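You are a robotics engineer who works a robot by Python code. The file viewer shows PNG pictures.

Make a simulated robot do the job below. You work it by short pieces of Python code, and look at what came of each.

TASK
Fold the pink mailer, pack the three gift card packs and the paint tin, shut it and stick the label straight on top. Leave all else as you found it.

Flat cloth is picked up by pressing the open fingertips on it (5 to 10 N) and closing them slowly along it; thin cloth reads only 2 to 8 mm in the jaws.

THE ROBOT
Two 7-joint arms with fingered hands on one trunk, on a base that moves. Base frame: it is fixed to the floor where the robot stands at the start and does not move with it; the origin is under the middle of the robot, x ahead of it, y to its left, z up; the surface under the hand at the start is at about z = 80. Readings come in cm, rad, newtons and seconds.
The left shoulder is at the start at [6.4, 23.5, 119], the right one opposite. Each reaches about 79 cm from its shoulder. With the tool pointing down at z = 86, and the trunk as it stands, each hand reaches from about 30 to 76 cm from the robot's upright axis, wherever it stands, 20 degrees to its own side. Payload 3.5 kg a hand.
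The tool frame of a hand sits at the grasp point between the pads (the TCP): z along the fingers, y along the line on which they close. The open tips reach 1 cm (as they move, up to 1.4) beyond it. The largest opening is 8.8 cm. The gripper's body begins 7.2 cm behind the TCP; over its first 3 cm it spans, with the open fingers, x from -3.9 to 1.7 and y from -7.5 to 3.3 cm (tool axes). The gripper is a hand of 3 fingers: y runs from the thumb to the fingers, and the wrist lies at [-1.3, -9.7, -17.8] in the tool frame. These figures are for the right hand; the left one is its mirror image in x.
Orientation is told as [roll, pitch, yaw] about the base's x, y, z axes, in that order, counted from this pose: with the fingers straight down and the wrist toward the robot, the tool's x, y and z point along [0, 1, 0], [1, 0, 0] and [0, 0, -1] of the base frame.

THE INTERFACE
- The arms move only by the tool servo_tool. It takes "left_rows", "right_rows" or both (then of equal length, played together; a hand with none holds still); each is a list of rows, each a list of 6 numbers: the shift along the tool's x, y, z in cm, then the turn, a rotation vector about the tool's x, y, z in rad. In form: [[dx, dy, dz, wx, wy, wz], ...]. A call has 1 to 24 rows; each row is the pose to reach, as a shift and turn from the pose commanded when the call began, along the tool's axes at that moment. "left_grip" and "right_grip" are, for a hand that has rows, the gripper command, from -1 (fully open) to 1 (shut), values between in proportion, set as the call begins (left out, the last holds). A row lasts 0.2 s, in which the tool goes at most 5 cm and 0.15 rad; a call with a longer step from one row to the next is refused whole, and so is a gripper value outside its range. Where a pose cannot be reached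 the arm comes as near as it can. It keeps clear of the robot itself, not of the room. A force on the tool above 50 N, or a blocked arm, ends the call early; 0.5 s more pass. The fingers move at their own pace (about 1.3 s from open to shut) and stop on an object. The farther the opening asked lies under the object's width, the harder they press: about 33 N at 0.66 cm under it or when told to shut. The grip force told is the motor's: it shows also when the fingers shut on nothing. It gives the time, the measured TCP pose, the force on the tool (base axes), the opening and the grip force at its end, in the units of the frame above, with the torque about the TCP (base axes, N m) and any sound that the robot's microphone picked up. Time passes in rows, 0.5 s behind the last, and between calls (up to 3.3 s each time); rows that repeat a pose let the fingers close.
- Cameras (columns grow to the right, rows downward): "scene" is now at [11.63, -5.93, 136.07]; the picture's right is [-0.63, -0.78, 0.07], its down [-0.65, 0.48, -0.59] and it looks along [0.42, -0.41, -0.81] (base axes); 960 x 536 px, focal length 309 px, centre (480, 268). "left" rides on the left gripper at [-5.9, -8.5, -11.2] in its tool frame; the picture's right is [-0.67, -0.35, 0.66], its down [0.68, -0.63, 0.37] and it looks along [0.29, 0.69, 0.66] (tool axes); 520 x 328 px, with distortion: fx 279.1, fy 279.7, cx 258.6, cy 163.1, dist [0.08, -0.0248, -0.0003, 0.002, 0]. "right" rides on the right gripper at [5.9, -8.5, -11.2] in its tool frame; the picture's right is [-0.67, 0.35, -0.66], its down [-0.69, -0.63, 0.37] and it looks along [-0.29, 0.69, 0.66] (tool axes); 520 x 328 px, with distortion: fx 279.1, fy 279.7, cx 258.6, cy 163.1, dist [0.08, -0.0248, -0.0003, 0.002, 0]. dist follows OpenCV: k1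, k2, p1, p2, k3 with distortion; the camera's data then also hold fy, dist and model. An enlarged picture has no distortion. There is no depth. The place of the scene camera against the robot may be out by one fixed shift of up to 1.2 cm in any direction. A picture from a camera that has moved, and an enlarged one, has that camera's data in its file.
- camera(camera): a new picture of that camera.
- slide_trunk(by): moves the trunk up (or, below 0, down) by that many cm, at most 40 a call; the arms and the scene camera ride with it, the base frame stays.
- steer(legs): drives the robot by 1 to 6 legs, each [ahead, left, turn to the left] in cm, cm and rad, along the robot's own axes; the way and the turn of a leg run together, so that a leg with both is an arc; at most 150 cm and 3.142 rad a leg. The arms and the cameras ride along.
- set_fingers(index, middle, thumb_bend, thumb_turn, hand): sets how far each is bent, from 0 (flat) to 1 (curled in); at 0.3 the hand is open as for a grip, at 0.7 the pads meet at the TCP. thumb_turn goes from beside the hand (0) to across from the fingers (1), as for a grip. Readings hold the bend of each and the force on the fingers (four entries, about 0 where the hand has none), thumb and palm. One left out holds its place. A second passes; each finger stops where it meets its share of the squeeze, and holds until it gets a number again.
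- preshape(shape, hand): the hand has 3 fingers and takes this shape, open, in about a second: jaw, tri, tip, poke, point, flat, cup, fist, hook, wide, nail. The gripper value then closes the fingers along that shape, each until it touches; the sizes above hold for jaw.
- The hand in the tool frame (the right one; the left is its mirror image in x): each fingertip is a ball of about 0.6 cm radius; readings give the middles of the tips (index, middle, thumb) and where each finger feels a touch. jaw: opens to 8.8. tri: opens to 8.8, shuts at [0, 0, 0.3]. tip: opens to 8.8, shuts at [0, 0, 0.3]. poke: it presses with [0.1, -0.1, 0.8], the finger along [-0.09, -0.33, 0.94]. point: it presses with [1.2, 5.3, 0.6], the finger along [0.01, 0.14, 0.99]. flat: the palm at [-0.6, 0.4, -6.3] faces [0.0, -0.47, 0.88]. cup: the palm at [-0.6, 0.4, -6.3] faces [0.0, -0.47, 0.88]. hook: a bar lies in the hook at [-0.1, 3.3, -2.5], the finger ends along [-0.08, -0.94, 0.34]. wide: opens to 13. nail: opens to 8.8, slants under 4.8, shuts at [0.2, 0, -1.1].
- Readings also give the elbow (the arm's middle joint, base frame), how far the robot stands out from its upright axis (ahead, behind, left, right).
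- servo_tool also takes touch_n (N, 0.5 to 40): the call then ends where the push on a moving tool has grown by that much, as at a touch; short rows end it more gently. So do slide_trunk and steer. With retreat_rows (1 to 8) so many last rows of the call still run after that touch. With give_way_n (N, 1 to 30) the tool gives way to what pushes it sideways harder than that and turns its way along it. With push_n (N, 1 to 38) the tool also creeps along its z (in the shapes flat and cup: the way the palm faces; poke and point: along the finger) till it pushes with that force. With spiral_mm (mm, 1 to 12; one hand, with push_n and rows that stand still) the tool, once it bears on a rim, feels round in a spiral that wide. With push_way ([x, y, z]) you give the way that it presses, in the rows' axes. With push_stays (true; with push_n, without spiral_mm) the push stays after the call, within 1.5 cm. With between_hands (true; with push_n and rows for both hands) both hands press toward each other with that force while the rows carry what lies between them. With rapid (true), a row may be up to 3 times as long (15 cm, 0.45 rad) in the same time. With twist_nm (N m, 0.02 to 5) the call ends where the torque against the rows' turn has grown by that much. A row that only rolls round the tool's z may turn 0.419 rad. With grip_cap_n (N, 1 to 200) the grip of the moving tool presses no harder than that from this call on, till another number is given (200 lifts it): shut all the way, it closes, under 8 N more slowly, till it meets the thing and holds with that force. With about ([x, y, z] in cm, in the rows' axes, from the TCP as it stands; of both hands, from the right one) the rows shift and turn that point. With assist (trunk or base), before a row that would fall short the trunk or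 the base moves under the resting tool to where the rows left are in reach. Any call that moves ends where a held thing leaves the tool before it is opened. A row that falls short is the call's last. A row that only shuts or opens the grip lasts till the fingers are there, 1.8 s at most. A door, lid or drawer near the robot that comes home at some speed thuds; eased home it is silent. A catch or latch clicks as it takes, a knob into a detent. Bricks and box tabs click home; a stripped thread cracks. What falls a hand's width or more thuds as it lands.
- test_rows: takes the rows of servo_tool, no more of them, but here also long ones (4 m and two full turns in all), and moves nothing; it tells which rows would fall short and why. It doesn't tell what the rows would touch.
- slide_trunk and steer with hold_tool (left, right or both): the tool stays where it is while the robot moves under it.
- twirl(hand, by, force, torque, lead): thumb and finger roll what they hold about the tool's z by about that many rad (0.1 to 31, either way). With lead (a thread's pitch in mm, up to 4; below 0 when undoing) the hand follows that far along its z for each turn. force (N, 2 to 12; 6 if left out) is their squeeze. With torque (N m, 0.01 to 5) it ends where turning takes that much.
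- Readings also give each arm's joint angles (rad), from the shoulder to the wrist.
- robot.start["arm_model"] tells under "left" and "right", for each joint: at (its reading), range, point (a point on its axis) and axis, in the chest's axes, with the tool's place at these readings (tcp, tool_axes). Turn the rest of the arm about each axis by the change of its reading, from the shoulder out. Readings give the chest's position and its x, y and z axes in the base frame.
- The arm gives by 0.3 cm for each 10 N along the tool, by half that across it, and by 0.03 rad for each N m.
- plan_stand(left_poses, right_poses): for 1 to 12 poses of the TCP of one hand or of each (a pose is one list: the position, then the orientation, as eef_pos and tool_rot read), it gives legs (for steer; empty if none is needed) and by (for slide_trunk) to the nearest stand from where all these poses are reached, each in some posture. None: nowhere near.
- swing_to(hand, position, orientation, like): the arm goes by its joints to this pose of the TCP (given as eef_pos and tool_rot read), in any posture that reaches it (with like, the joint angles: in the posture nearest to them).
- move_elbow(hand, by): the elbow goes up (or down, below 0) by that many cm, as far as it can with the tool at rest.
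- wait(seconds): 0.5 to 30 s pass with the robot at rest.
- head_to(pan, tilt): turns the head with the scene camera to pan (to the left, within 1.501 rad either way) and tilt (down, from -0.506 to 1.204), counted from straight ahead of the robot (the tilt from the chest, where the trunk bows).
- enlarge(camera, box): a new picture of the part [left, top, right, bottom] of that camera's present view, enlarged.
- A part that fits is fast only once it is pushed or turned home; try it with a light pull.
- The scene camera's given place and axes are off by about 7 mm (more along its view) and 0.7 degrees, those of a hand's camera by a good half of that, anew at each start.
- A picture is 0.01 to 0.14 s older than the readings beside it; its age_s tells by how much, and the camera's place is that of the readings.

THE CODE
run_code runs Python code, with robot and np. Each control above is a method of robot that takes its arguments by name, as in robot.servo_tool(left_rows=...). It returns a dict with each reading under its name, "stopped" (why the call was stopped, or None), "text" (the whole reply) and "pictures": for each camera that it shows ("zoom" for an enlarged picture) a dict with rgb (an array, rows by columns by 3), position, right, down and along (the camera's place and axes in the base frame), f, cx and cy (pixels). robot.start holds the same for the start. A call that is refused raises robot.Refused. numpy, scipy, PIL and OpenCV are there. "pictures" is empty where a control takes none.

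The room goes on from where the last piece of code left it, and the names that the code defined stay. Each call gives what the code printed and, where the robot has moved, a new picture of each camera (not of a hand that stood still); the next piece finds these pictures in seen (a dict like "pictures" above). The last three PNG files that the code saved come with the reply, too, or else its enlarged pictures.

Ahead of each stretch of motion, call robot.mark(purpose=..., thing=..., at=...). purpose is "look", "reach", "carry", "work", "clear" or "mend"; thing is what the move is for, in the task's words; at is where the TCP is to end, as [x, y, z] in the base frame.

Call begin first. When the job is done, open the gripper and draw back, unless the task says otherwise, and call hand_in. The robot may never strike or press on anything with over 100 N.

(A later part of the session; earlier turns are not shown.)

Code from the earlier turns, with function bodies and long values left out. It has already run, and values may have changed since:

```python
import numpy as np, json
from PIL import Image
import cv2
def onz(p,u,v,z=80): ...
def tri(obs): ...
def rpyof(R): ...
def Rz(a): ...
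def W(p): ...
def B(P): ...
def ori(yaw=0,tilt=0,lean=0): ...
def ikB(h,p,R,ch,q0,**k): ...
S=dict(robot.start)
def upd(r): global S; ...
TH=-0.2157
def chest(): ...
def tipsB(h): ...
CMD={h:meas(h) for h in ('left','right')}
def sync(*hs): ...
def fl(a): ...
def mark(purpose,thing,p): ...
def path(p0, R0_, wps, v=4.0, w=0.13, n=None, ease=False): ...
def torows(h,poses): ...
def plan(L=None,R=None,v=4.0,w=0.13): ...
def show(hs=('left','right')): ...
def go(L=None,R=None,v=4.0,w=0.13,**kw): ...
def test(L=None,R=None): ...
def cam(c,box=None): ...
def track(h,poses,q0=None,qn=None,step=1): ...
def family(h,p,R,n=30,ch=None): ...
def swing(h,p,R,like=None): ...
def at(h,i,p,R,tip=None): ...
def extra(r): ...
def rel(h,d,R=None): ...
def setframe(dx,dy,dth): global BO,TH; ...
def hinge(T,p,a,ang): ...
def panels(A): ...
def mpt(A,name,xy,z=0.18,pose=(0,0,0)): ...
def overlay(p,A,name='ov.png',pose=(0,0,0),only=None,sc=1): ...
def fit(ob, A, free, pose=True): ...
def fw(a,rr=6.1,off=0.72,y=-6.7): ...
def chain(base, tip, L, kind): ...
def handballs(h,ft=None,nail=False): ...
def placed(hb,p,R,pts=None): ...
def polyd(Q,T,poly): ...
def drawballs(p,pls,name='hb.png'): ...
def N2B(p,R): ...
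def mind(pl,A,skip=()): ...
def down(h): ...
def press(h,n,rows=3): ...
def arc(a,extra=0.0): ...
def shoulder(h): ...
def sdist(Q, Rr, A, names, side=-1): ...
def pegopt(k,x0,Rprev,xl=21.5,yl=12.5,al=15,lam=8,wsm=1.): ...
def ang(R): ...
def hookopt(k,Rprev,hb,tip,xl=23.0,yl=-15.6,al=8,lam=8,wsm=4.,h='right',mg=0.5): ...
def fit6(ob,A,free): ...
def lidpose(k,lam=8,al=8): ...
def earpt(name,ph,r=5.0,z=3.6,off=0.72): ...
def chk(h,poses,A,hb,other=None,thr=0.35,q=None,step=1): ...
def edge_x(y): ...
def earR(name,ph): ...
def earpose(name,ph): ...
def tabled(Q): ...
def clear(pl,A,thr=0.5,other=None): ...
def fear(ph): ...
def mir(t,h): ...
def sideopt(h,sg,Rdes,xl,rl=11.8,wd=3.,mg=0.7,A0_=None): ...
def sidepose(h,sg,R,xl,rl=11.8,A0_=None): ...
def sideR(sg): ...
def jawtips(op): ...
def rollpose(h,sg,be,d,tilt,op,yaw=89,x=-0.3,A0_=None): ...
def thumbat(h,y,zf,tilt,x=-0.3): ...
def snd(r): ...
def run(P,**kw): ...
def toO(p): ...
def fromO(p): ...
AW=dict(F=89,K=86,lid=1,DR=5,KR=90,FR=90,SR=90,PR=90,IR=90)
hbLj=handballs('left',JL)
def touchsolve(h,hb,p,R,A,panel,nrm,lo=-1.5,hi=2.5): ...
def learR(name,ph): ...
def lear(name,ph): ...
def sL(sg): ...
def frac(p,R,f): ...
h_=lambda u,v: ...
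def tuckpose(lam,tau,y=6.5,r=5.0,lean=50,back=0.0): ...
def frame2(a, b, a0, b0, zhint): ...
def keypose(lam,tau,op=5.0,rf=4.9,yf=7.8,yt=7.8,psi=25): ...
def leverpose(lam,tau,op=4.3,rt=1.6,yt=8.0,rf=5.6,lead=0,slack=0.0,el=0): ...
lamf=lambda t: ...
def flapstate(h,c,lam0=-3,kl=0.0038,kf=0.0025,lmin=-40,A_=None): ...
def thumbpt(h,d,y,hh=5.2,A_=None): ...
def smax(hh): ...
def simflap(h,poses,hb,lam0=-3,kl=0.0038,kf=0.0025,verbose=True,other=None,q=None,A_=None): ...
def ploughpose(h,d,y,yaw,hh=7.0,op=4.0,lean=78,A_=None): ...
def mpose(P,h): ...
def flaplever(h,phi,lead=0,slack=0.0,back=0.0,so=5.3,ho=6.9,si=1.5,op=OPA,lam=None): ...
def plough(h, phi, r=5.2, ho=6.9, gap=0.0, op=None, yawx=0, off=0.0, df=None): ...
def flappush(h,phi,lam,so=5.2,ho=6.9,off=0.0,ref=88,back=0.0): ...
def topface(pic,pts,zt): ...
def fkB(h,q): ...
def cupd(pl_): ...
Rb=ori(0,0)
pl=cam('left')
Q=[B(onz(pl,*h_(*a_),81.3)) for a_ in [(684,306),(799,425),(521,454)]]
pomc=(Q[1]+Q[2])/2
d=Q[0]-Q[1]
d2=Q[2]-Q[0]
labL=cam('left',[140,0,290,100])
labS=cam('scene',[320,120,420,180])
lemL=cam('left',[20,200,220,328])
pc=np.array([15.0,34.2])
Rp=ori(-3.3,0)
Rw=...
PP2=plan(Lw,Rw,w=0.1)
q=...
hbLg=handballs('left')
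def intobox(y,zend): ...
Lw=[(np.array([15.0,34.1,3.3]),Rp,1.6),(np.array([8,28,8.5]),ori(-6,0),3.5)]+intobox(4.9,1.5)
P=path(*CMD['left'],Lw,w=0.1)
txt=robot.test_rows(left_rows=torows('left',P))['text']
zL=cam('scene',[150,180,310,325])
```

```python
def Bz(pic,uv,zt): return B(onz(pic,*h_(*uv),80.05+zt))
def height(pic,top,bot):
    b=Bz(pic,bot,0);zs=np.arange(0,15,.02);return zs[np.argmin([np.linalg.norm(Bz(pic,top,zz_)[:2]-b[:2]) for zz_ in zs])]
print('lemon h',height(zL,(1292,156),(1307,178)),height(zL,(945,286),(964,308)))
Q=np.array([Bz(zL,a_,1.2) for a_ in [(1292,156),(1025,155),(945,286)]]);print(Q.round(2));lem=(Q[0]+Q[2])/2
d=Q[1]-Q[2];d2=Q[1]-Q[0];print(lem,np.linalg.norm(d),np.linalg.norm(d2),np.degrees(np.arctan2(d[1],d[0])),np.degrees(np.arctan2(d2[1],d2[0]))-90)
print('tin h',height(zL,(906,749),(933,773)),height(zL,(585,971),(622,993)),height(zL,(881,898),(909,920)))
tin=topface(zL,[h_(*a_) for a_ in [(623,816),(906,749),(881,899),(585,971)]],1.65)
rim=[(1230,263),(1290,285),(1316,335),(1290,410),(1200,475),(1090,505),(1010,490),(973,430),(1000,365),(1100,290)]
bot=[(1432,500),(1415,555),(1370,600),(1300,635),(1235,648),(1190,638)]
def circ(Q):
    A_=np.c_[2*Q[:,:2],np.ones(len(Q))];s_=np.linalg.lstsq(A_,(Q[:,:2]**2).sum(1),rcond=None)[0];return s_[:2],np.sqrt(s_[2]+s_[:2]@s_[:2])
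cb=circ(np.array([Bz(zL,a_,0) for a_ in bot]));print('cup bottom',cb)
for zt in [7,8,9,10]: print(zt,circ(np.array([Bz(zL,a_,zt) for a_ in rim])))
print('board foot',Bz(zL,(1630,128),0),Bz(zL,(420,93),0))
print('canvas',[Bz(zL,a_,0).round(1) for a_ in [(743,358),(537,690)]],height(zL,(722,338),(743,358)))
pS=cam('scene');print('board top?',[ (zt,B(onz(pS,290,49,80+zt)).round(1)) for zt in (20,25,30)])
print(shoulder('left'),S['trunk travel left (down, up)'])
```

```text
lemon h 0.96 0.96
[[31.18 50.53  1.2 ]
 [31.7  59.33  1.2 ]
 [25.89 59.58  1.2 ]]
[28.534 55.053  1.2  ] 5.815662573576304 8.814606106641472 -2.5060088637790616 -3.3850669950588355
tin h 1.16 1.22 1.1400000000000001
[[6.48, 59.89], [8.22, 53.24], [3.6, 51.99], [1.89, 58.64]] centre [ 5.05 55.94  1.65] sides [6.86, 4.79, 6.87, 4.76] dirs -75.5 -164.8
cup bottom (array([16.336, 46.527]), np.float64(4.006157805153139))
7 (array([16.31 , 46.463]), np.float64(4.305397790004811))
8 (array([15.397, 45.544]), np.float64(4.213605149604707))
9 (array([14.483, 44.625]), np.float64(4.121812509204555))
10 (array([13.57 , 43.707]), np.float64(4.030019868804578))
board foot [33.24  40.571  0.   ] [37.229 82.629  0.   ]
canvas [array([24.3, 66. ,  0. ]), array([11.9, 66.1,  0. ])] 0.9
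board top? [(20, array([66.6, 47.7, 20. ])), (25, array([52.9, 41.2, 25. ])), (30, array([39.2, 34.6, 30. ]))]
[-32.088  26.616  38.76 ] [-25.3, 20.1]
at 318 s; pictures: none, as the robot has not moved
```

```python
cup=np.array([16.32,46.5,0])
def cupd(pl_): return round(float((np.maximum(np.hypot(*(pl_[1][:,:2]-cup[:2]).T)-4.4,pl_[1][:,2]-7.1)-pl_[2]).min()),1)
for tl,yw in [(0,-3),(8,-3),(12,3)]:
    print(tl,yw);test(L=[(np.array([5,40,15.]),ori(0,0)),(np.array([28.5,55.2,15]),ori(yw,tl)),(np.array([28.5,55.2,1.1]),ori(yw,tl))])
    print(robot.plan_stand(left_poses=[fl(np.r_[W([28.5,55.2,1.1]),rpyof(Rz(TH)@ori(yw,tl))])])['text'])
for a_,b_ in [((277,380),(204,363)),((193,165),(313,111))]:
    X,e=tri([(labL,*h_(*a_)),(labS,*b_)]);print(B(X).round(2),e)
for zt in [8.3]:
    print([B(onz(labS,*b_,80.05+zt)).round(2) for b_ in [(204,363),(489,367),(575,115),(313,111)]])
```

```text
0 -3
left hand would fall short: row 2, 3 (row 2: the arm is stretched; short by 0.6 cm and 0.0 rad; the last pose is in reach with the trunk moved by -15.0 cm; with assist the robot looks for a place from which the rows are in reach)
left fingertips at the last pose, as now bent (base frame): [[76.9, 12.0, 80.7], [77.1, 13.3, 80.9], [70.5, 13.9, 81.0]]
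legs: [[7.5, 7.5, 0.0]]
by: -10.0
8 -3
left hand would fall short: row 3 (row 3: the arm is stretched; short by 6.8 cm and 0.0 rad; the last pose is in reach with the trunk moved by -15.0 cm; with assist the robot looks for a place from which the rows are in reach)
left fingertips at the last pose, as now bent (base frame): [[76.9, 12.0, 81.2], [77.1, 13.3, 81.4], [70.6, 13.9, 80.6]]
legs: [[7.5, 7.5, 0.0]]
by: -10.0
12 3
left hand would fall short: row 3 (row 3: the arm is stretched; short by 1.7 cm and 0.0 rad; the last pose is in reach with the trunk moved by -10.0 cm; with assist the robot looks for a place from which the rows are in reach)
left fingertips at the last pose, as now bent (base frame): [[77.0, 12.4, 81.5], [77.0, 13.8, 81.7], [70.6, 13.6, 80.4]]
legs: [[7.5, 7.5, 0.0]]
by: -10.0
[37.69 34.28  7.22] [0.02, 0.02]
[49.15 33.45  7.27] [0.03, 0.03]
[array([36.22, 33.59,  8.3 ]), array([35.66, 26.11,  8.3 ]), array([46.91, 25.34,  8.3 ]), array([47.51, 32.82,  8.3 ])]
at 318 s; pictures: scene
```

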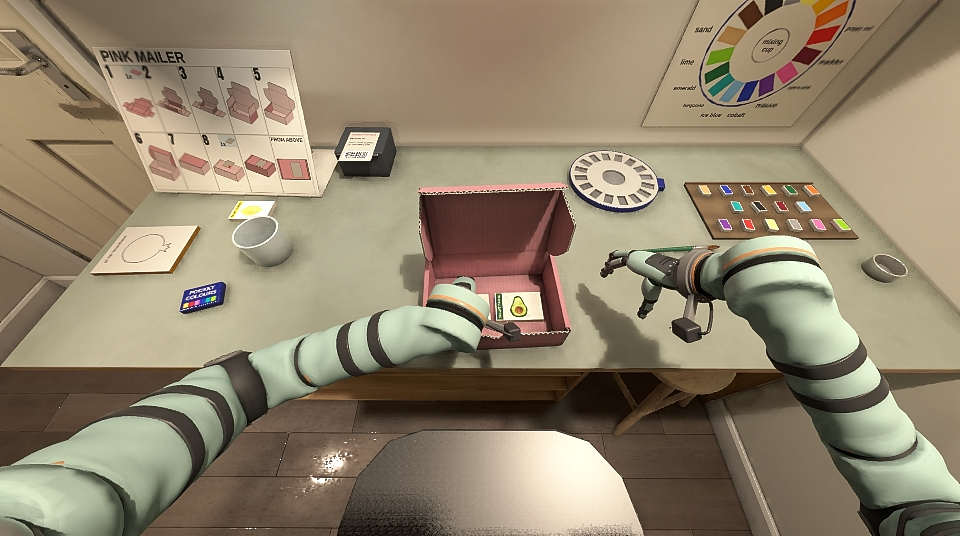

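```python
tinc=np.array([5.28,56.33]);Rt=ori(14.8,0)
def outbox(y,z0):
    return [rel('left',[0,0,0.03])+(0.015,),(np.array([-0.6,y,z0+3]),Rb,1.6),(np.array([-1.6,y+0.1,9.0]),Rb,2.5),(np.array([-4.4,8,10.2]),Rb,2.8),(np.array([-4.4,14,10.0]),ori(-3,0),3.5),(np.array([0.5,24,9.5]),ori(-2,0),4.2)]
Lw=outbox(4.9,1.5)+[(np.array([3,44,8.5]),ori(9,0),4.5),(np.array([tinc[0]-0.5,tinc[1]-0.5,6.5]),Rt,3.5)]
P=path(*CMD['left'],Lw,w=0.1);hb73=handballs('left',mir(jawtips(7.3),'left'))
chk('left',P[2:],AW,hb73,thr=0.5,step=5);print(min(cupd(placed(hb73,*x)) for x in P))
txt=robot.test_rows(left_rows=torows('left',P))['text'];print(txt,len(P))
if 'every row' in txt:
    mark('reach','paint tin',np.r_[tinc,1.15])
    r=go(L=Lw,w=0.1,left_grip=round(1-7.3/4.4,3))
    pl=cam('left');Image.fromarray(cv2.resize(pl['rgb'],None,fx=2,fy=2,interpolation=cv2.INTER_CUBIC)).save('a.png')
```

```text
0 [-0.6  4.8  3. ] [-0. -0.  0.] [ 0.64  0.39 -1.    2.06  0.81 -2.2   2.03] 0.0 []
5 [-4.4 10.  10.1] [-1. -0.  0.] [ 0.43  0.31 -0.73  2.4   1.06 -2.69  2.02] 0.0 []
10 [ 1.1 28.9  9.3] [ 1. -0.  0.] [ 0.2   0.96 -0.28  2.37  1.06 -1.79  1.44] 0.0 []
15 [ 3.8 49.2  7.6] [12. -0.  0.] [-0.13  1.15  0.13  1.96  1.15 -1.26  0.95] 0.0 []
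3.1
every row is in reach
left fingertips at the last pose, as now bent (base frame): [[53.8, 17.7, 86.0], [53.6, 19.1, 86.2], [47.2, 17.6, 86.3]] 20
t 323.3
left p [ 4.58 55.98  6.56] yaw,tilt,lean [14.9  0.1 -0.1] F [ 1.2 -0.2  0.3] open 7.42 grip 0.1 ff [0.1, 0.0, 0.0, 0.1, 0.1, 0.0] 
    tips [[8.82, 56.6, 6.27], [8.46, 58.1, 6.12], [0.37, 54.89, 6.28]] q [-0.14  1.2   0.15  1.75  1.22 -1.1   0.78] elbow [-34.  55.  26.]
at 323 s; pictures: scene, left, a.png
```

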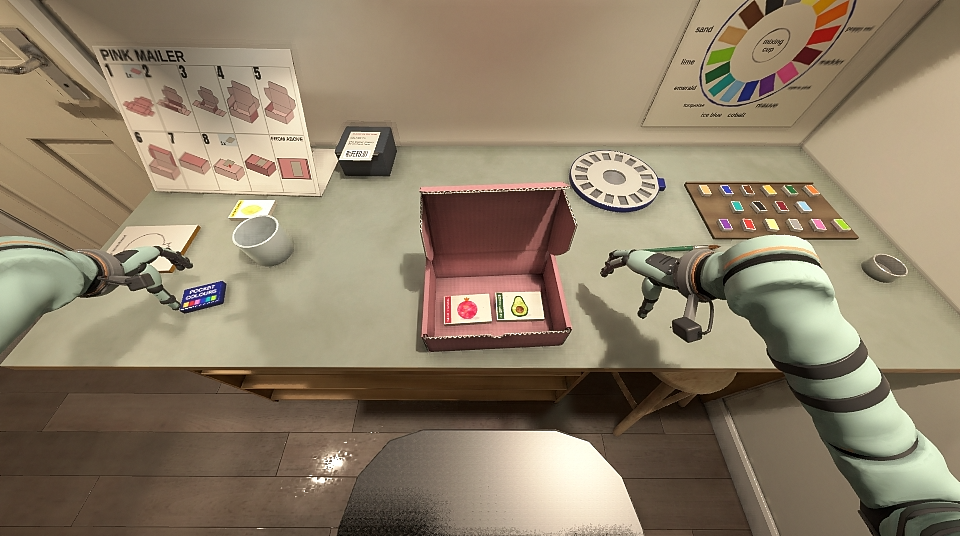

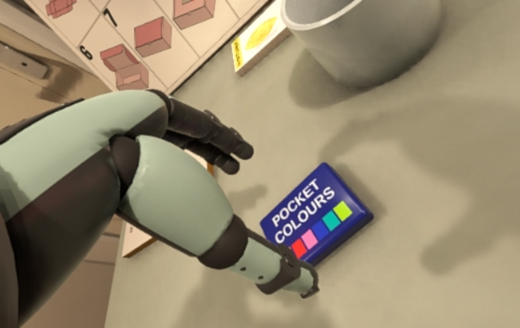

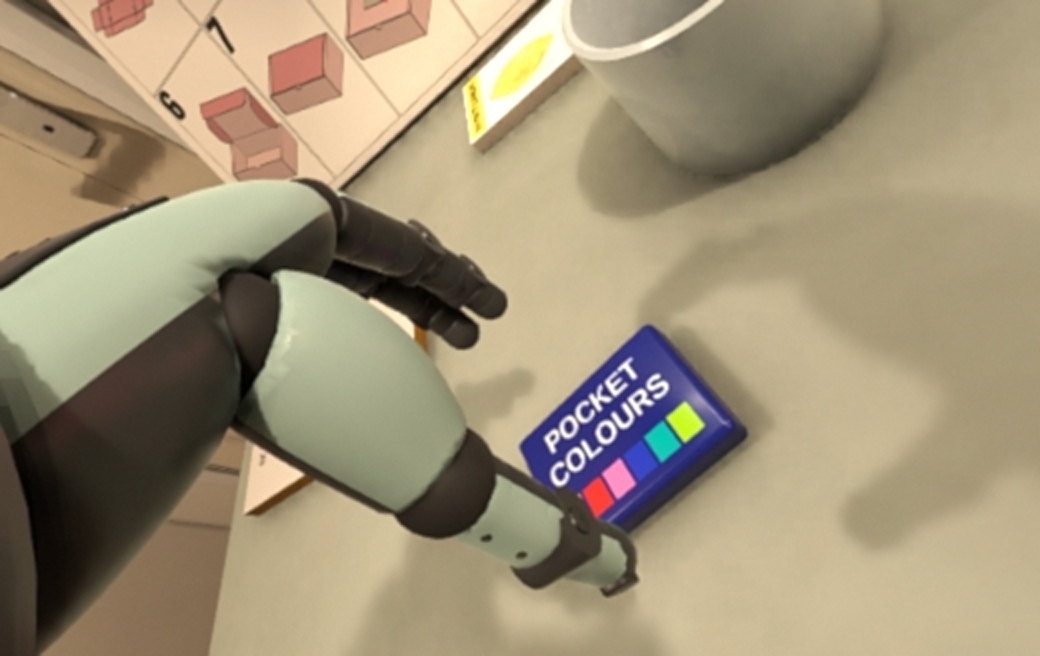

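```python
Q=np.array([Bz(pl,a_,1.2) for a_ in [(650,321),(733,424),(517,444)]]);print(Q.round(2))
tc=(Q[1]+Q[2])/2;d=Q[0]-Q[1];d2=Q[2]-Q[0];print(tc,np.linalg.norm(d),np.linalg.norm(d2),np.degrees(np.arctan2(d[1],d[0])),np.degrees(np.arctan2(d2[1],d2[0]))-90)
assert np.linalg.norm(tc[:2]-tinc)<0.9
g=(tc[:2]*0.7+tinc*0.3)-0.35*np.array([np.cos(.258),np.sin(.258)]);print(g)
mark('reach','paint tin',np.r_[g,1.1])
r=go(L=[(np.r_[g,3.3],Rt,1.5),(np.r_[g,1.7],Rt,0.9),(np.r_[g,1.08],Rt,0.35)],quiet=True)
r=run({'left':[CMD['left']]},left_grip=1,grip_cap_n=15)
```

```text
[[ 8.52 53.68  1.2 ]
 [ 3.93 52.57  1.2 ]
 [ 6.81 60.41  1.2 ]]
[ 5.371 56.489  1.2  ] 4.72381684212861 6.938243428256904 13.627612843349693 14.302385652736717
[ 5.005 56.352]
stopped: None {'left_mean force': [0.13, 0.13, 0.21], 'left_touch': [[-0.46, 2.16, 0.38], [0.91, 2.24, 0.26], [-0.05, -2.8, 0.3]], 'right_mean force': [0.07, 0.05, 0.08]}
t 326.4
left p [ 5.07 56.34  1.02] yaw,tilt,lean [14.9  0.1  0. ] F [-0.5 -0.5 -0.2] open 4.45 grip 15.2 ff [6.3, 2.8, 0.0, 0.1, 9.0, 0.0] 
    tips [[7.73, 56.55, 0.75], [7.41, 57.88, 0.7], [2.0, 55.57, 0.78]] q [-0.08  1.09  0.06  1.63  1.11 -1.    0.69] elbow [-33.  54.  23.]
at 326 s; pictures: scene, left
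```

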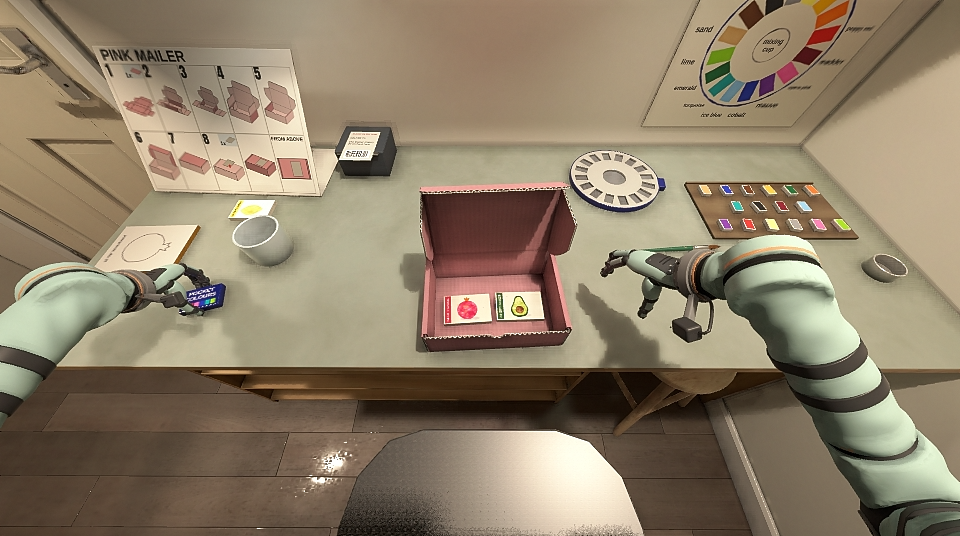

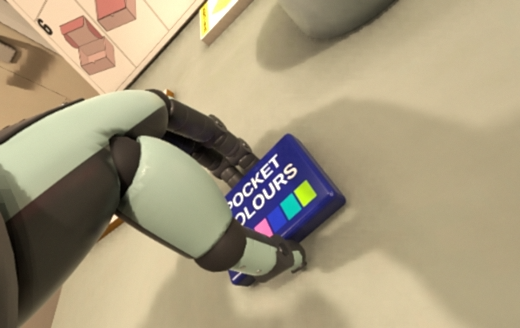

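```python
hbLg=handballs('left')
Lw=[(np.array([4.7,56.1,3.5]),Rt,1.6),(np.array([3,47,9.2]),ori(9,0),3.8),(np.array([0.8,25,10.0]),ori(-3,0),4.6),(np.array([-4.0,14,10.0]),ori(-5,0),3.8),(np.array([-3.8,7,9.8]),ori(-5,0),3.5),(np.array([-1.0,0,8.0]),ori(-3,0),3.0),(np.array([0.1,-4.5,5.5]),Rb,2.5),(np.array([0.2,-4.9,3.3]),Rb,1.5)]
P=path(*CMD['left'],Lw,w=0.1)
chk('left',P[1:],AW,hbLg,thr=0.7,step=4);print(min(cupd(placed(hbLg,*x)) for x in P))
txt=robot.test_rows(left_rows=torows('left',P))['text'];print(txt,len(P))
if 'every row' in txt:
    mark('carry','paint tin',[0.2,-4.9,2.4])
    r=go(L=Lw,w=0.1,quiet=True);print(S['left_force'],S['left_opening'])
    r=go(L=[(np.array([0.2,-4.9,1.9]),Rb)],v=0.3,touch_n=3)
```

```text
0 [ 4.5 54.8  4.3] [14. -0.  0.] [-0.11  1.14  0.1   1.75  1.15 -1.09  0.78] 0.0 []
4 [ 2.3 40.3  9.4] [ 5. -0.  0.] [-0.04  1.19 -0.01  2.2   1.13 -1.41  1.19] 0.0 []
8 [-0.1 23.  10. ] [-3. -0.  0.] [ 0.38  0.9  -0.49  2.43  1.09 -1.96  1.63] 0.0 []
12 [-3.9  9.4  9.9] [-5. -0.  0.] [ 0.55  0.43 -0.81  2.38  1.11 -2.55  2.06] 0.0 []
16 [-0.7 -1.4  7.2] [-2. -0.  0.] [ 0.76  0.18 -0.97  1.96  0.95 -2.4   2.11] 0.0 []
4.2
every row is in reach
left fingertips at the last pose, as now bent (base frame): [[37.6, -42.2, 83.1], [38.0, -40.8, 83.1], [32.0, -40.7, 83.1]] 21
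stopped: None {'left_touch': [[-0.47, 2.11, 0.34], [0.86, 2.19, 0.23], [-0.14, -2.8, 0.27]]}
[-0.1, -0.4, -0.3] 4.26
stopped: stopped in row 5 (left hand): the force on the tool changed by as much as was asked; the commanded pose now lies on the row's line, as far along as the tool got {'left_touch': [[-0.48, 2.16, 0.3], [0.89, 2.17, 0.25], [0.02, -2.77, 0.33]]}
t 333.2
left p [ 0.21 -4.77  2.53] yaw,tilt,lean [-0.2  0.1  0. ] F [-0.   1.2 -0.1] open 4.25 grip 14.5 ff [9.2, 5.3, 0.1, 0.0, 14.6, 0.1] 
    tips [[2.71, -5.26, 2.18], [2.72, -3.95, 2.27], [-3.0, -4.73, 2.21]] q [ 0.8   0.13 -1.09  1.76  0.8  -2.18  2.12] elbow [-14.  25.  15.]
at 333 s; pictures: scene, left
```

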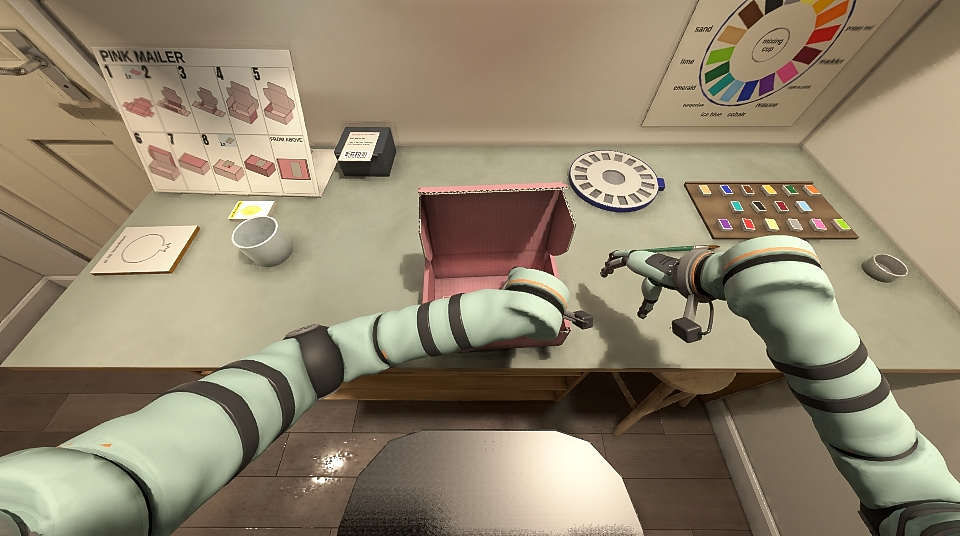

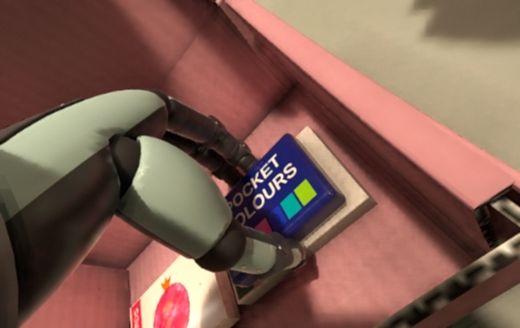

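```python
lemc=np.array([28.55,55.1]);Rl=ori(-3,7)
Lw=[rel('left',[0,0,0.03])+(0.015,),(np.array([0.1,-4.6,5.2]),Rb,1.5),(np.array([-1.2,0,8.3]),ori(-3,0),3.0),(np.array([-4.3,7,10.0]),ori(-5,0),3.3),(np.array([-4.4,14,10.2]),ori(-5,0),3.6),(np.array([2.5,26,12.0]),ori(-4,1),4.5),(np.array([17,43,18.0]),ori(-3,4),4.6),(np.array([lemc[0]-1.3,lemc[1]-0.4,20.8]),Rl,3.5)]
t73=jawtips(7.3)
preN=at('right',0,[3.6,-15.2,16.5],ori(42,22),t73[0])
Rw=[rel('right',[0,0,0.02])+(0.003,),(preN[0],preN[1],0.7)]
PP2=plan(Lw,Rw,w=0.1);hb78=handballs('left',mir(jawtips(7.6),'left'));hb73R=handballs('right',t73)
chk('left',PP2['left'][3:],AW,hb78,thr=0.5,step=5);print(min(cupd(placed(hb78,*x)) for x in PP2['left']))
chk('right',PP2['right'],AW,hb73R,thr=0.5,step=11)
txt=robot.test_rows(left_rows=torows('left',PP2['left'][-24:]),right_rows=torows('right',PP2['right'][-24:]))['text'];print(txt,len(PP2['left']))
```

```text
0 [-0.  -4.2  5.5] [-0. -0.  0.] [ 0.79  0.12 -1.01  1.83  0.87 -2.32  2.12] 0.0 []
5 [-4.3  9.9 10.1] [-5. -0.  0.] [ 0.51  0.42 -0.78  2.42  1.12 -2.58  2.04] 0.0 []
10 [ 4.5 28.3 12.8] [-4.  1.  0.] [ 0.34  0.99 -0.25  2.31  1.19 -1.79  1.36] 0.0 []
15 [18.3 44.5 18.4] [-3.  4.  0.] [ 0.55  1.07 -0.05  1.61  1.39 -1.48  0.65] 0.0 []
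7.4
0 [ -2.5 -21.    9.5] [25.  2. -0.] [ 0.14  0.71 -0.12  2.36  1.24 -1.71  0.71] 0.0 []
11 [ -1.8 -20.5  10.7] [29.  6.  0.] [ 0.14  0.69 -0.08  2.36  1.27 -1.65  0.59] 0.0 []
22 [  1.  -18.2  15.1] [42. 22.  0.] [ 0.16  0.64  0.03  2.29  1.45 -1.4   0.16] 0.0 []
every row is in reach
left fingertips at the last pose, as now bent (base frame): [[74.1, 11.8, 100.7], [74.5, 13.1, 100.7], [68.7, 13.5, 100.0]]
right fingertips at the last pose, as now bent (base frame): [[36.9, -52.0, 96.5], [37.7, -53.1, 96.4], [30.5, -56.7, 93.3]] 23
at 333 s; pictures: scene
```

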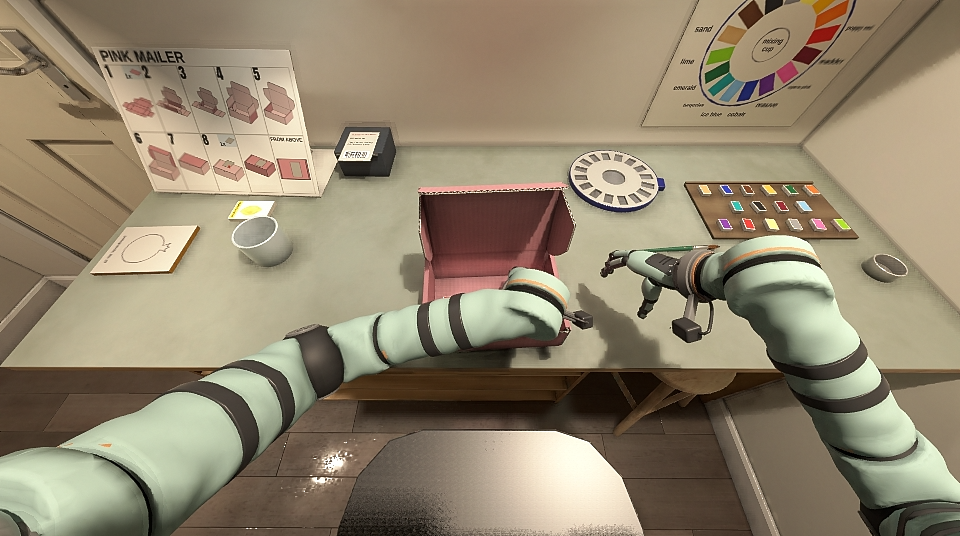

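```python
mark('reach','lemon gift card pack',np.r_[lemc,1.1])
r=run(PP2,left_grip=round(1-7.6/4.4,3),quiet=True)
if not r['stopped']:
    r=upd(robot.slide_trunk(by=-14.5,hold_tool='right'));print(r['stopped'],extra(r));sync('left','right');show()
    print(shoulder('left'),S['chest axes'])
    pl=cam('left');Image.fromarray(cv2.resize(pl['rgb'],None,fx=2,fy=2,interpolation=cv2.INTER_CUBIC)).save('a.png')
```

```text
None {'right hand out of reach, approached as far as the arm can': 'row 1'}
left p [27.21 54.84 11.54] yaw,tilt,lean [-2.8  6.8  0.1] F [-0.   0.6  0.3] open 7.66 grip 0.1 ff [0.1, 0.0, 0.0, 0.0, 0.0, 0.0] 
    tips [[31.62, 54.13, 11.68], [31.63, 55.46, 11.74], [22.76, 55.08, 10.68]] q [ 0.88  1.1   0.03  1.07  1.48 -1.42  0.19] elbow [-11.  49.  20.]
right p [  1.01 -18.24  15.2 ] yaw,tilt,lean [41.9 21.9 -0.1] F [-0.7  0.5 -0.7] open 7.49 grip 0.0 ff [0.0, 0.1, 0.0, 0.1, 0.1, 0.1] 
    tips [[3.65, -15.21, 16.49], [4.73, -16.19, 16.41], [-1.85, -20.8, 13.35]] q [ 0.37  0.94  0.21  2.5   1.69 -1.49  0.56] elbow [-26. -45.  10.]
[-28.482  26.6    28.281] [[0.95, -0.213, -0.2285], [0.2187, 0.9758, -0.0005], [0.2231, -0.0495, 0.9735]]
at 341 s; pictures: scene, right, left, a.png
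```

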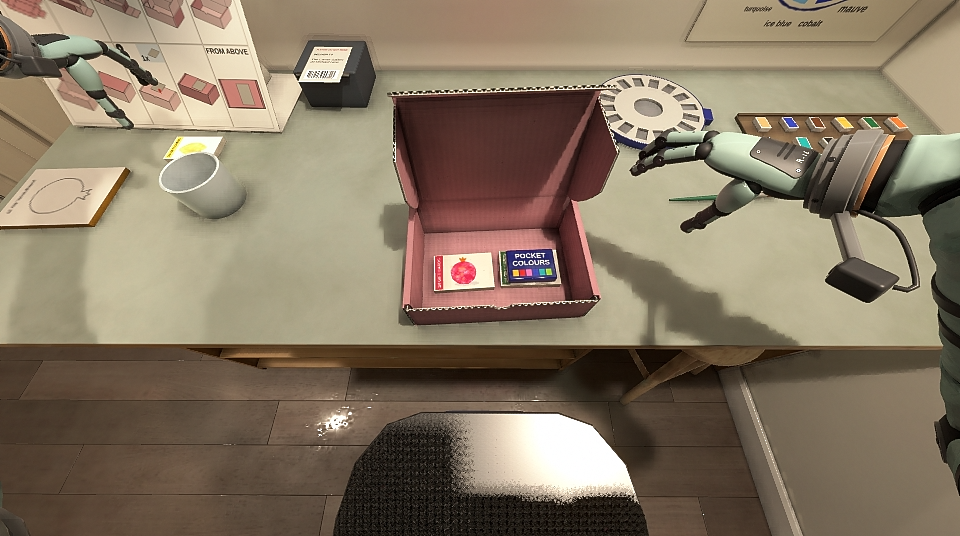

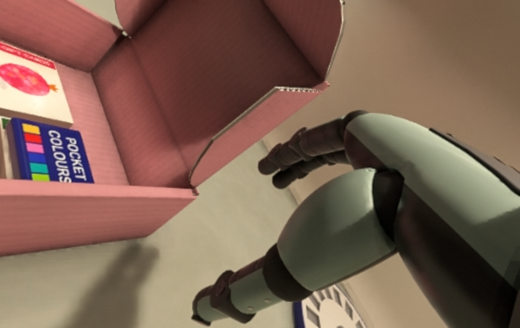

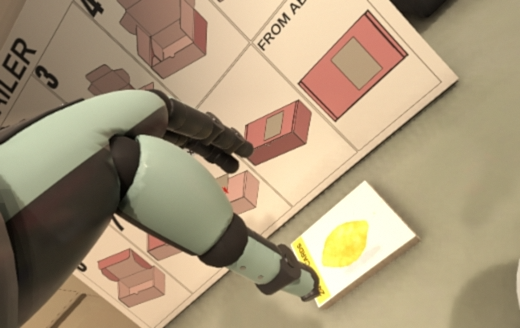

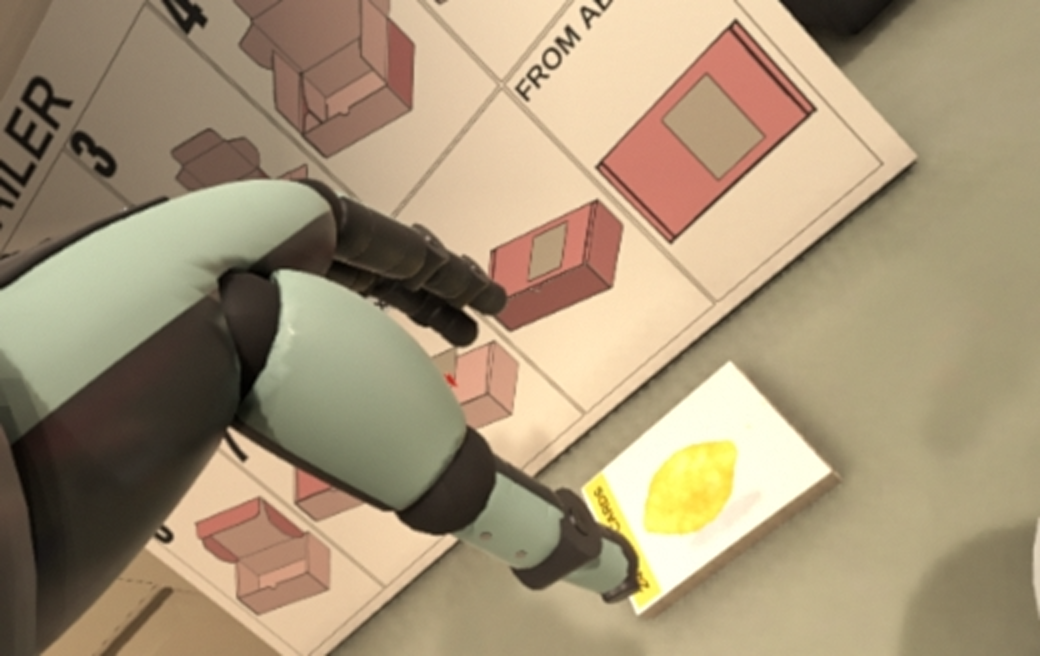

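```python
Q=np.array([Bz(pl,a_,1.15) for a_ in [(729,362),(832,472),(637,614),(581,490)]]);print(Q.round(2))
lc=Q.mean(0);d=Q[0]-Q[1]+Q[3]-Q[2];d2=Q[2]-Q[1]+Q[3]-Q[0];print(lc,np.linalg.norm(d)/2,np.linalg.norm(d2)/2,np.degrees(np.arctan2(d[1],d[0])),np.degrees(np.arctan2(d2[1],d2[0]))-90)
print('board foot',Bz(pl,(917,161),0),Bz(pl,(320,654),0))
fa=cam('left',[260,0,450,125]);Image.fromarray(cv2.resize(fa['rgb'],None,fx=2,fy=2,interpolation=cv2.INTER_CUBIC)).save('a.png')
fb=cam('scene',[200,60,290,125]);Image.fromarray(fb['rgb']).save('b.png')
```

```text
[[31.37 50.73  1.15]
 [25.62 50.99  1.15]
 [26.16 59.67  1.15]
 [31.81 59.38  1.15]]
[28.741 55.192  1.15 ] 5.705403817341008 8.68373867166346 -2.7793824370208786 -3.2355142060276023
board foot [33.203 40.346  0.   ] [37.631 81.314  0.   ]
at 341 s; pictures: a.png, b.png
```

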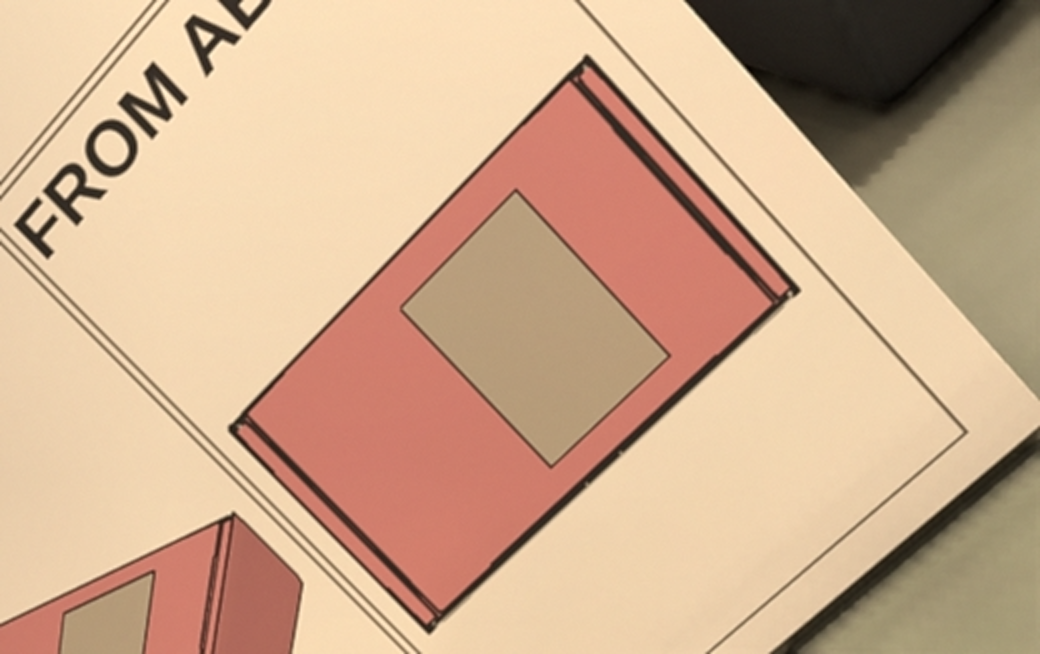

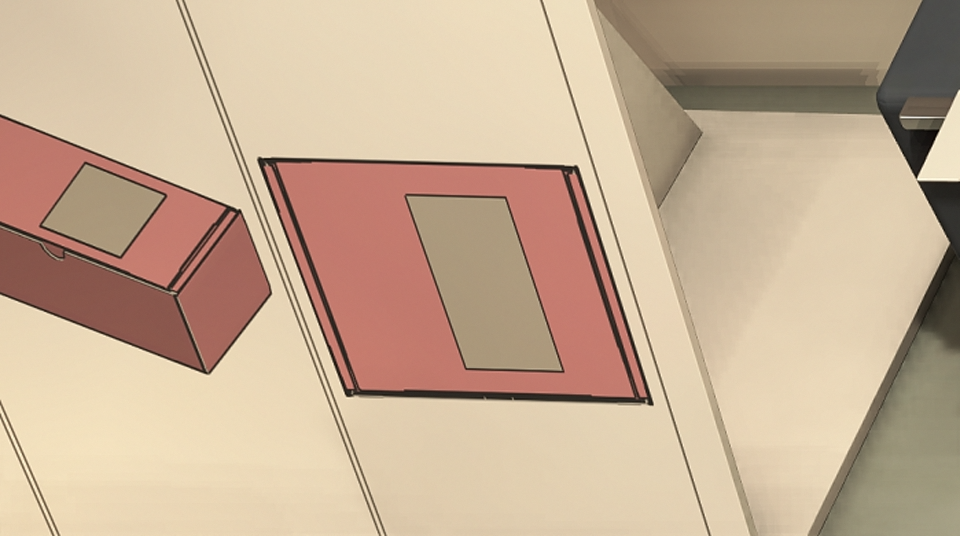

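```python
for src,lab in [([(230,428),(588,57),(797,290),(430,632)],[(401,309),(516,190),(670,355),(551,467)]),([(258,157),(578,166),(652,405),(346,396)],[(405,195),(506,197),(564,372),(466,369)])]:
    H=cv2.getPerspectiveTransform(np.float32(src),np.float32([(7.85,12.05),(7.85,-12.05),(-7.85,-12.05),(-7.85,12.05)]))
    Lq=cv2.perspectiveTransform(np.float32([lab]),H)[0];print(Lq.round(2),Lq.mean(0))
Rl=ori(-3,4);g=lc[:2]-0.35*np.array([1,-0.05])
Lw=[(np.r_[g-[0.4,0],5.0],Rl,2.2),(np.r_[g,2.2],Rl,1.3),(np.r_[g,1.3],Rl,0.4)]
P=path(*CMD['left'],Lw);q=np.array(S['left_joint angles'])
for p_,R_ in P[::2]+[P[-1]]:
    q,e,pts=ikB('left',p_,R_,chest(),q,it=12);a=placed(hb78,p_,R_,pts);print(cupd(a),round(float(((34.55+0.6*a[1][:,2]-a[1][:,0])*0.85-a[2]).min()),1),round(float((a[1][:,2]-a[2]).min()),2),round(e,1))
txt=robot.test_rows(left_rows=torows('left',P))['text'];print(txt)
if 'every row' in txt:
    mark('reach','lemon gift card pack',np.r_[g,1.3])
    r=go(L=Lw,quiet=False,touch_n=6)
    r=run({'left':[CMD['left']]},left_grip=1,grip_cap_n=15)
```

```text
[[ 5.76  1.88]
 [ 5.81 -5.79]
 [-5.8  -5.86]
 [-5.78  1.86]] [-0.003 -1.978]
[[ 5.69  1.85]
 [ 5.74 -5.82]
 [-5.75 -5.91]
 [-5.74  1.76]] [-0.015 -2.031]
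5.4 6.6 8.28 0.0
6.0 4.0 4.37 0.0
4.5 2.4 1.81 0.0
3.3 1.7 0.59 0.0
3.2 1.5 0.22 0.0
every row is in reach
left fingertips at the last pose, as now bent (base frame): [[77.2, 11.5, 81.2], [77.5, 12.9, 81.3], [68.7, 14.0, 80.6]]
t 346.6
left p [28.29 55.04  1.37] yaw,tilt,lean [-2.9  4.1 -0.3] F [-0.7 -0.  -0.1] open 7.56 grip 0.0 ff [0.0, 0.0, 0.1, 0.1, 0.0, 0.0] 
    tips [[32.7, 54.31, 1.3], [32.72, 55.64, 1.36], [23.89, 55.29, 0.72]] q [ 0.89  0.97 -0.02  0.84  1.38 -1.22 -0.04] elbow [-10.  48.  17.]
stopped: None {'left_mean force': [-0.08, -0.05, 0.14], 'left_touch': [[-0.56, 2.89, 0.37], [0.93, 2.88, 0.42], [-0.03, -2.84, 0.28]], 'right_mean force': [0.02, 0.05, -0.15]}
t 348.1
left p [28.27 55.05  1.35] yaw,tilt,lean [-2.9  4.1 -0.3] F [0.2 0.2 0.9] open 5.31 grip 14.8 ff [5.4, 3.3, 0.0, 0.1, 9.0, 0.0] 
    tips [[31.45, 54.4, 1.33], [31.62, 55.79, 1.31], [25.02, 55.27, 0.89]] q [ 0.89  0.97 -0.02  0.84  1.38 -1.22 -0.04] elbow [-10.  48.  17.]
at 348 s; pictures: scene, left
```

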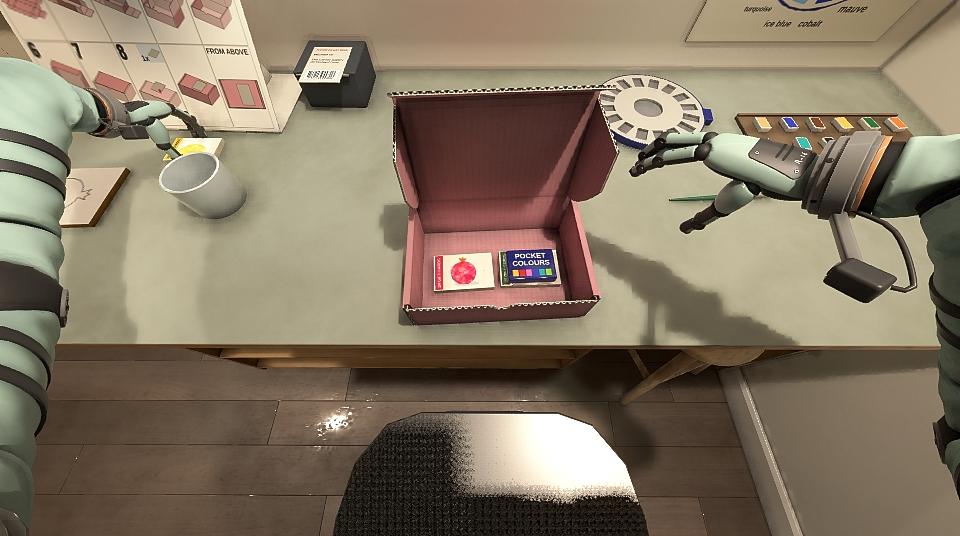

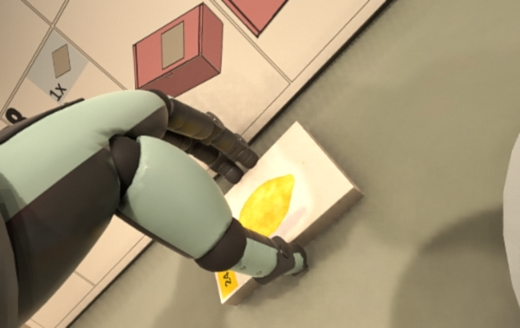

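```python
mark('mend','lemon gift card pack',[28.3,55.05,1.02])
p=CMD['left'][0].copy();p[2]-=0.33;p[0]+=0.1
r=go(L=[rel('left',[0,0,0.01])+(0.01,),(p,ori(-3,0.8),0.15)],left_grip=round(1-6.5/4.4,3))
r=run({'left':[CMD['left']]},left_grip=1,grip_cap_n=15)
```

```text
stopped: None {'left_touch': [None, [0.66, 3.81, 0.94], [-0.25, -4.33, 0.88]]}
t 350.2
left p [28.36 54.93  0.93] yaw,tilt,lean [-3.4  0.6  0. ] F [-0.3  0.   2.1] open 6.55 grip 0.1 ff [0.0, 1.4, 0.0, 0.1, 0.6, 0.0] 
    tips [[32.09, 54.23, 0.7], [32.24, 55.71, 0.71], [24.35, 55.12, 0.59]] q [ 0.97  0.96 -0.05  0.74  1.37 -1.26 -0.06] elbow [-8. 46. 18.]
stopped: None {'left_mean force': [-0.32, -0.25, 2.11], 'left_touch': [[-0.48, 2.68, 0.25], [0.77, 2.85, 0.75], [-0.2, -3.51, 0.49]], 'right_mean force': [0.19, -0.17, -0.22]}
t 350.9
left p [28.35 54.96  0.95] yaw,tilt,lean [-3.3  0.6  0. ] F [0.6 0.4 2.1] open 5.51 grip 2.4 ff [1.1, 1.6, 0.1, 0.0, 3.1, 0.0] 
    tips [[31.54, 54.23, 0.69], [31.58, 55.66, 0.7], [24.71, 55.2, 0.76]] q [ 0.97  0.96 -0.05  0.74  1.37 -1.26 -0.06] elbow [-8. 46. 17.]
at 351 s; pictures: scene, left
```

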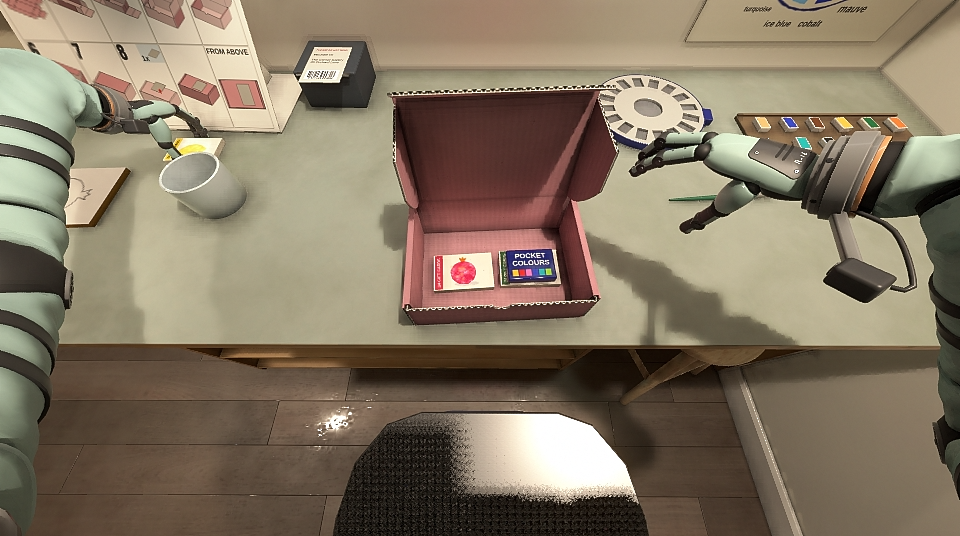

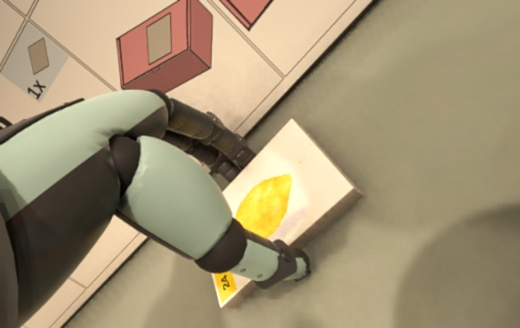

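```python
r=upd(robot.wait(seconds=0.5));print(S['left_opening'],S['left_grasp_force'],S['left_finger forces'],S['left_fingertips'])
assert S['left_grasp_force']>10
Rl=ori(-3,1)
Lw=[(np.array([28.2,54.8,3.0]),Rl,1.4),(np.array([27.8,47,4.2]),ori(-4,0),3.0),(np.array([26,39,3.8]),ori(-5,0),3.5),(np.array([17,30,2.8]),ori(-6,0),3.5)]
P=path(*CMD['left'],Lw);q=np.array(S['left_joint angles']);hbLg=handballs('left')
pk=np.array([[sx*2.9,sy*4.4,0] for sx in (-1,1) for sy in (-1,0,1)])
for p_,R_ in P:
    q,e,pts=ikB('left',p_,R_,chest(),q,it=12);a=placed(hbLg,p_,R_,pts)
    print(p_.round(1),cupd(a),round(float(np.hypot(*(p_+pk-cup)[:,:2].T).min()-4.4),1),round(e,1),pts[3].round(0))
txt=robot.test_rows(left_rows=torows('left',P))['text'];print(txt)
if 'every row' in txt:
    mark('carry','lemon gift card pack',[0,4.9,2.4])
    r=go(L=Lw)
    if S['left_opening']>5:
        r=upd(robot.slide_trunk(by=9.5,hold_tool='right'));print(r['stopped'],extra(r));sync('left','right');show();print(shoulder('left'))
```

```text
5.28 14.7 [8.2, 3.6, 0.0, 0.0, 14.1, 0.0] [[-0.56, 2.98, 0.27], [0.94, 3.01, 0.31], [0.01, -3.51, 0.31]]
[28.3 54.9  2.3] 4.3 5.5 0.0 [-8. 47. 18.]
[28.1 53.7  3.2] 4.4 4.9 0.0 [-9. 47. 17.]
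[28.  51.   3.6] 3.6 4.4 0.0 [-10.  47.  17.]
[27.9 48.3  4. ] 2.5 4.4 0.0 [-10.  47.  16.]
[27.4 45.3  4.1] 1.9 3.9 0.0 [-10.  47.  15.]
[26.7 42.2  4. ] 2.2 3.1 0.0 [-11.  47.  15.]
[26.  39.1  3.8] 3.7 3.0 0.0 [-11.  47.  14.]
[23.8 36.8  3.6] 4.1 2.6 0.0 [-12.  47.  13.]
[21.5 34.5  3.3] 4.2 3.5 0.0 [-13.  48.  12.]
[19.3 32.3  3.1] 5.2 5.4 0.0 [-14.  48.  12.]
[17.  30.   2.8] 7.0 7.9 0.0 [-15.  48.  11.]
every row is in reach
left fingertips at the last pose, as now bent (base frame): [[60.3, -11.1, 82.4], [60.8, -9.7, 82.4], [54.2, -8.9, 82.4]]
stopped: None {'left_touch': [[-0.49, 2.57, 0.34], [0.93, 2.8, 0.29], [0.01, -3.09, 0.21]]}
t 354.6
left p [17.01 29.9   2.57] yaw,tilt,lean [-6.1  0.2 -0.2] F [ 0.2  0.7 -1.2] open 5.23 grip 15.0 ff [9.4, 5.0, 0.0, 0.1, 14.4, 0.1] 
    tips [[19.91, 29.02, 2.31], [20.06, 30.44, 2.28], [13.52, 30.28, 2.25]] q [ 0.62  0.93 -0.23  1.96  1.23 -1.68  1.08] elbow [-15.  48.  11.]
None {'left_touch': [[-0.49, 2.68, 0.28], [0.86, 2.67, 0.32], [-0.08, -3.11, 0.33]]}
left p [17.14 29.92 12.11] yaw,tilt,lean [-6.1  0.1 -0.2] F [-0.1 -0.3 -0.4] open 5.23 grip 15.2 ff [9.7, 4.8, 0.0, 0.0, 14.4, 0.1] 
    tips [[20.04, 29.04, 11.85], [20.18, 30.46, 11.81], [13.62, 30.18, 11.8]] q [ 0.68  1.   -0.48  1.79  1.22 -1.47  1.05] elbow [-16.  48.  25.]
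right p [  1.07 -18.25  14.92] yaw,tilt,lean [41.9 21.9 -0.1] F [-0.2 -0.2  1.1] open 7.49 grip 0.0 ff [0.0, 0.0, 0.0, 0.0, 0.1, 0.0] 
    tips [[3.7, -15.22, 16.21], [4.78, -16.2, 16.13], [-1.8, -20.81, 13.07]] q [ 0.15  0.65  0.02  2.29  1.44 -1.38  0.16] elbow [-33. -39.  14.]
[-32.131  26.691  39.003]
at 357 s; pictures: scene, left
```

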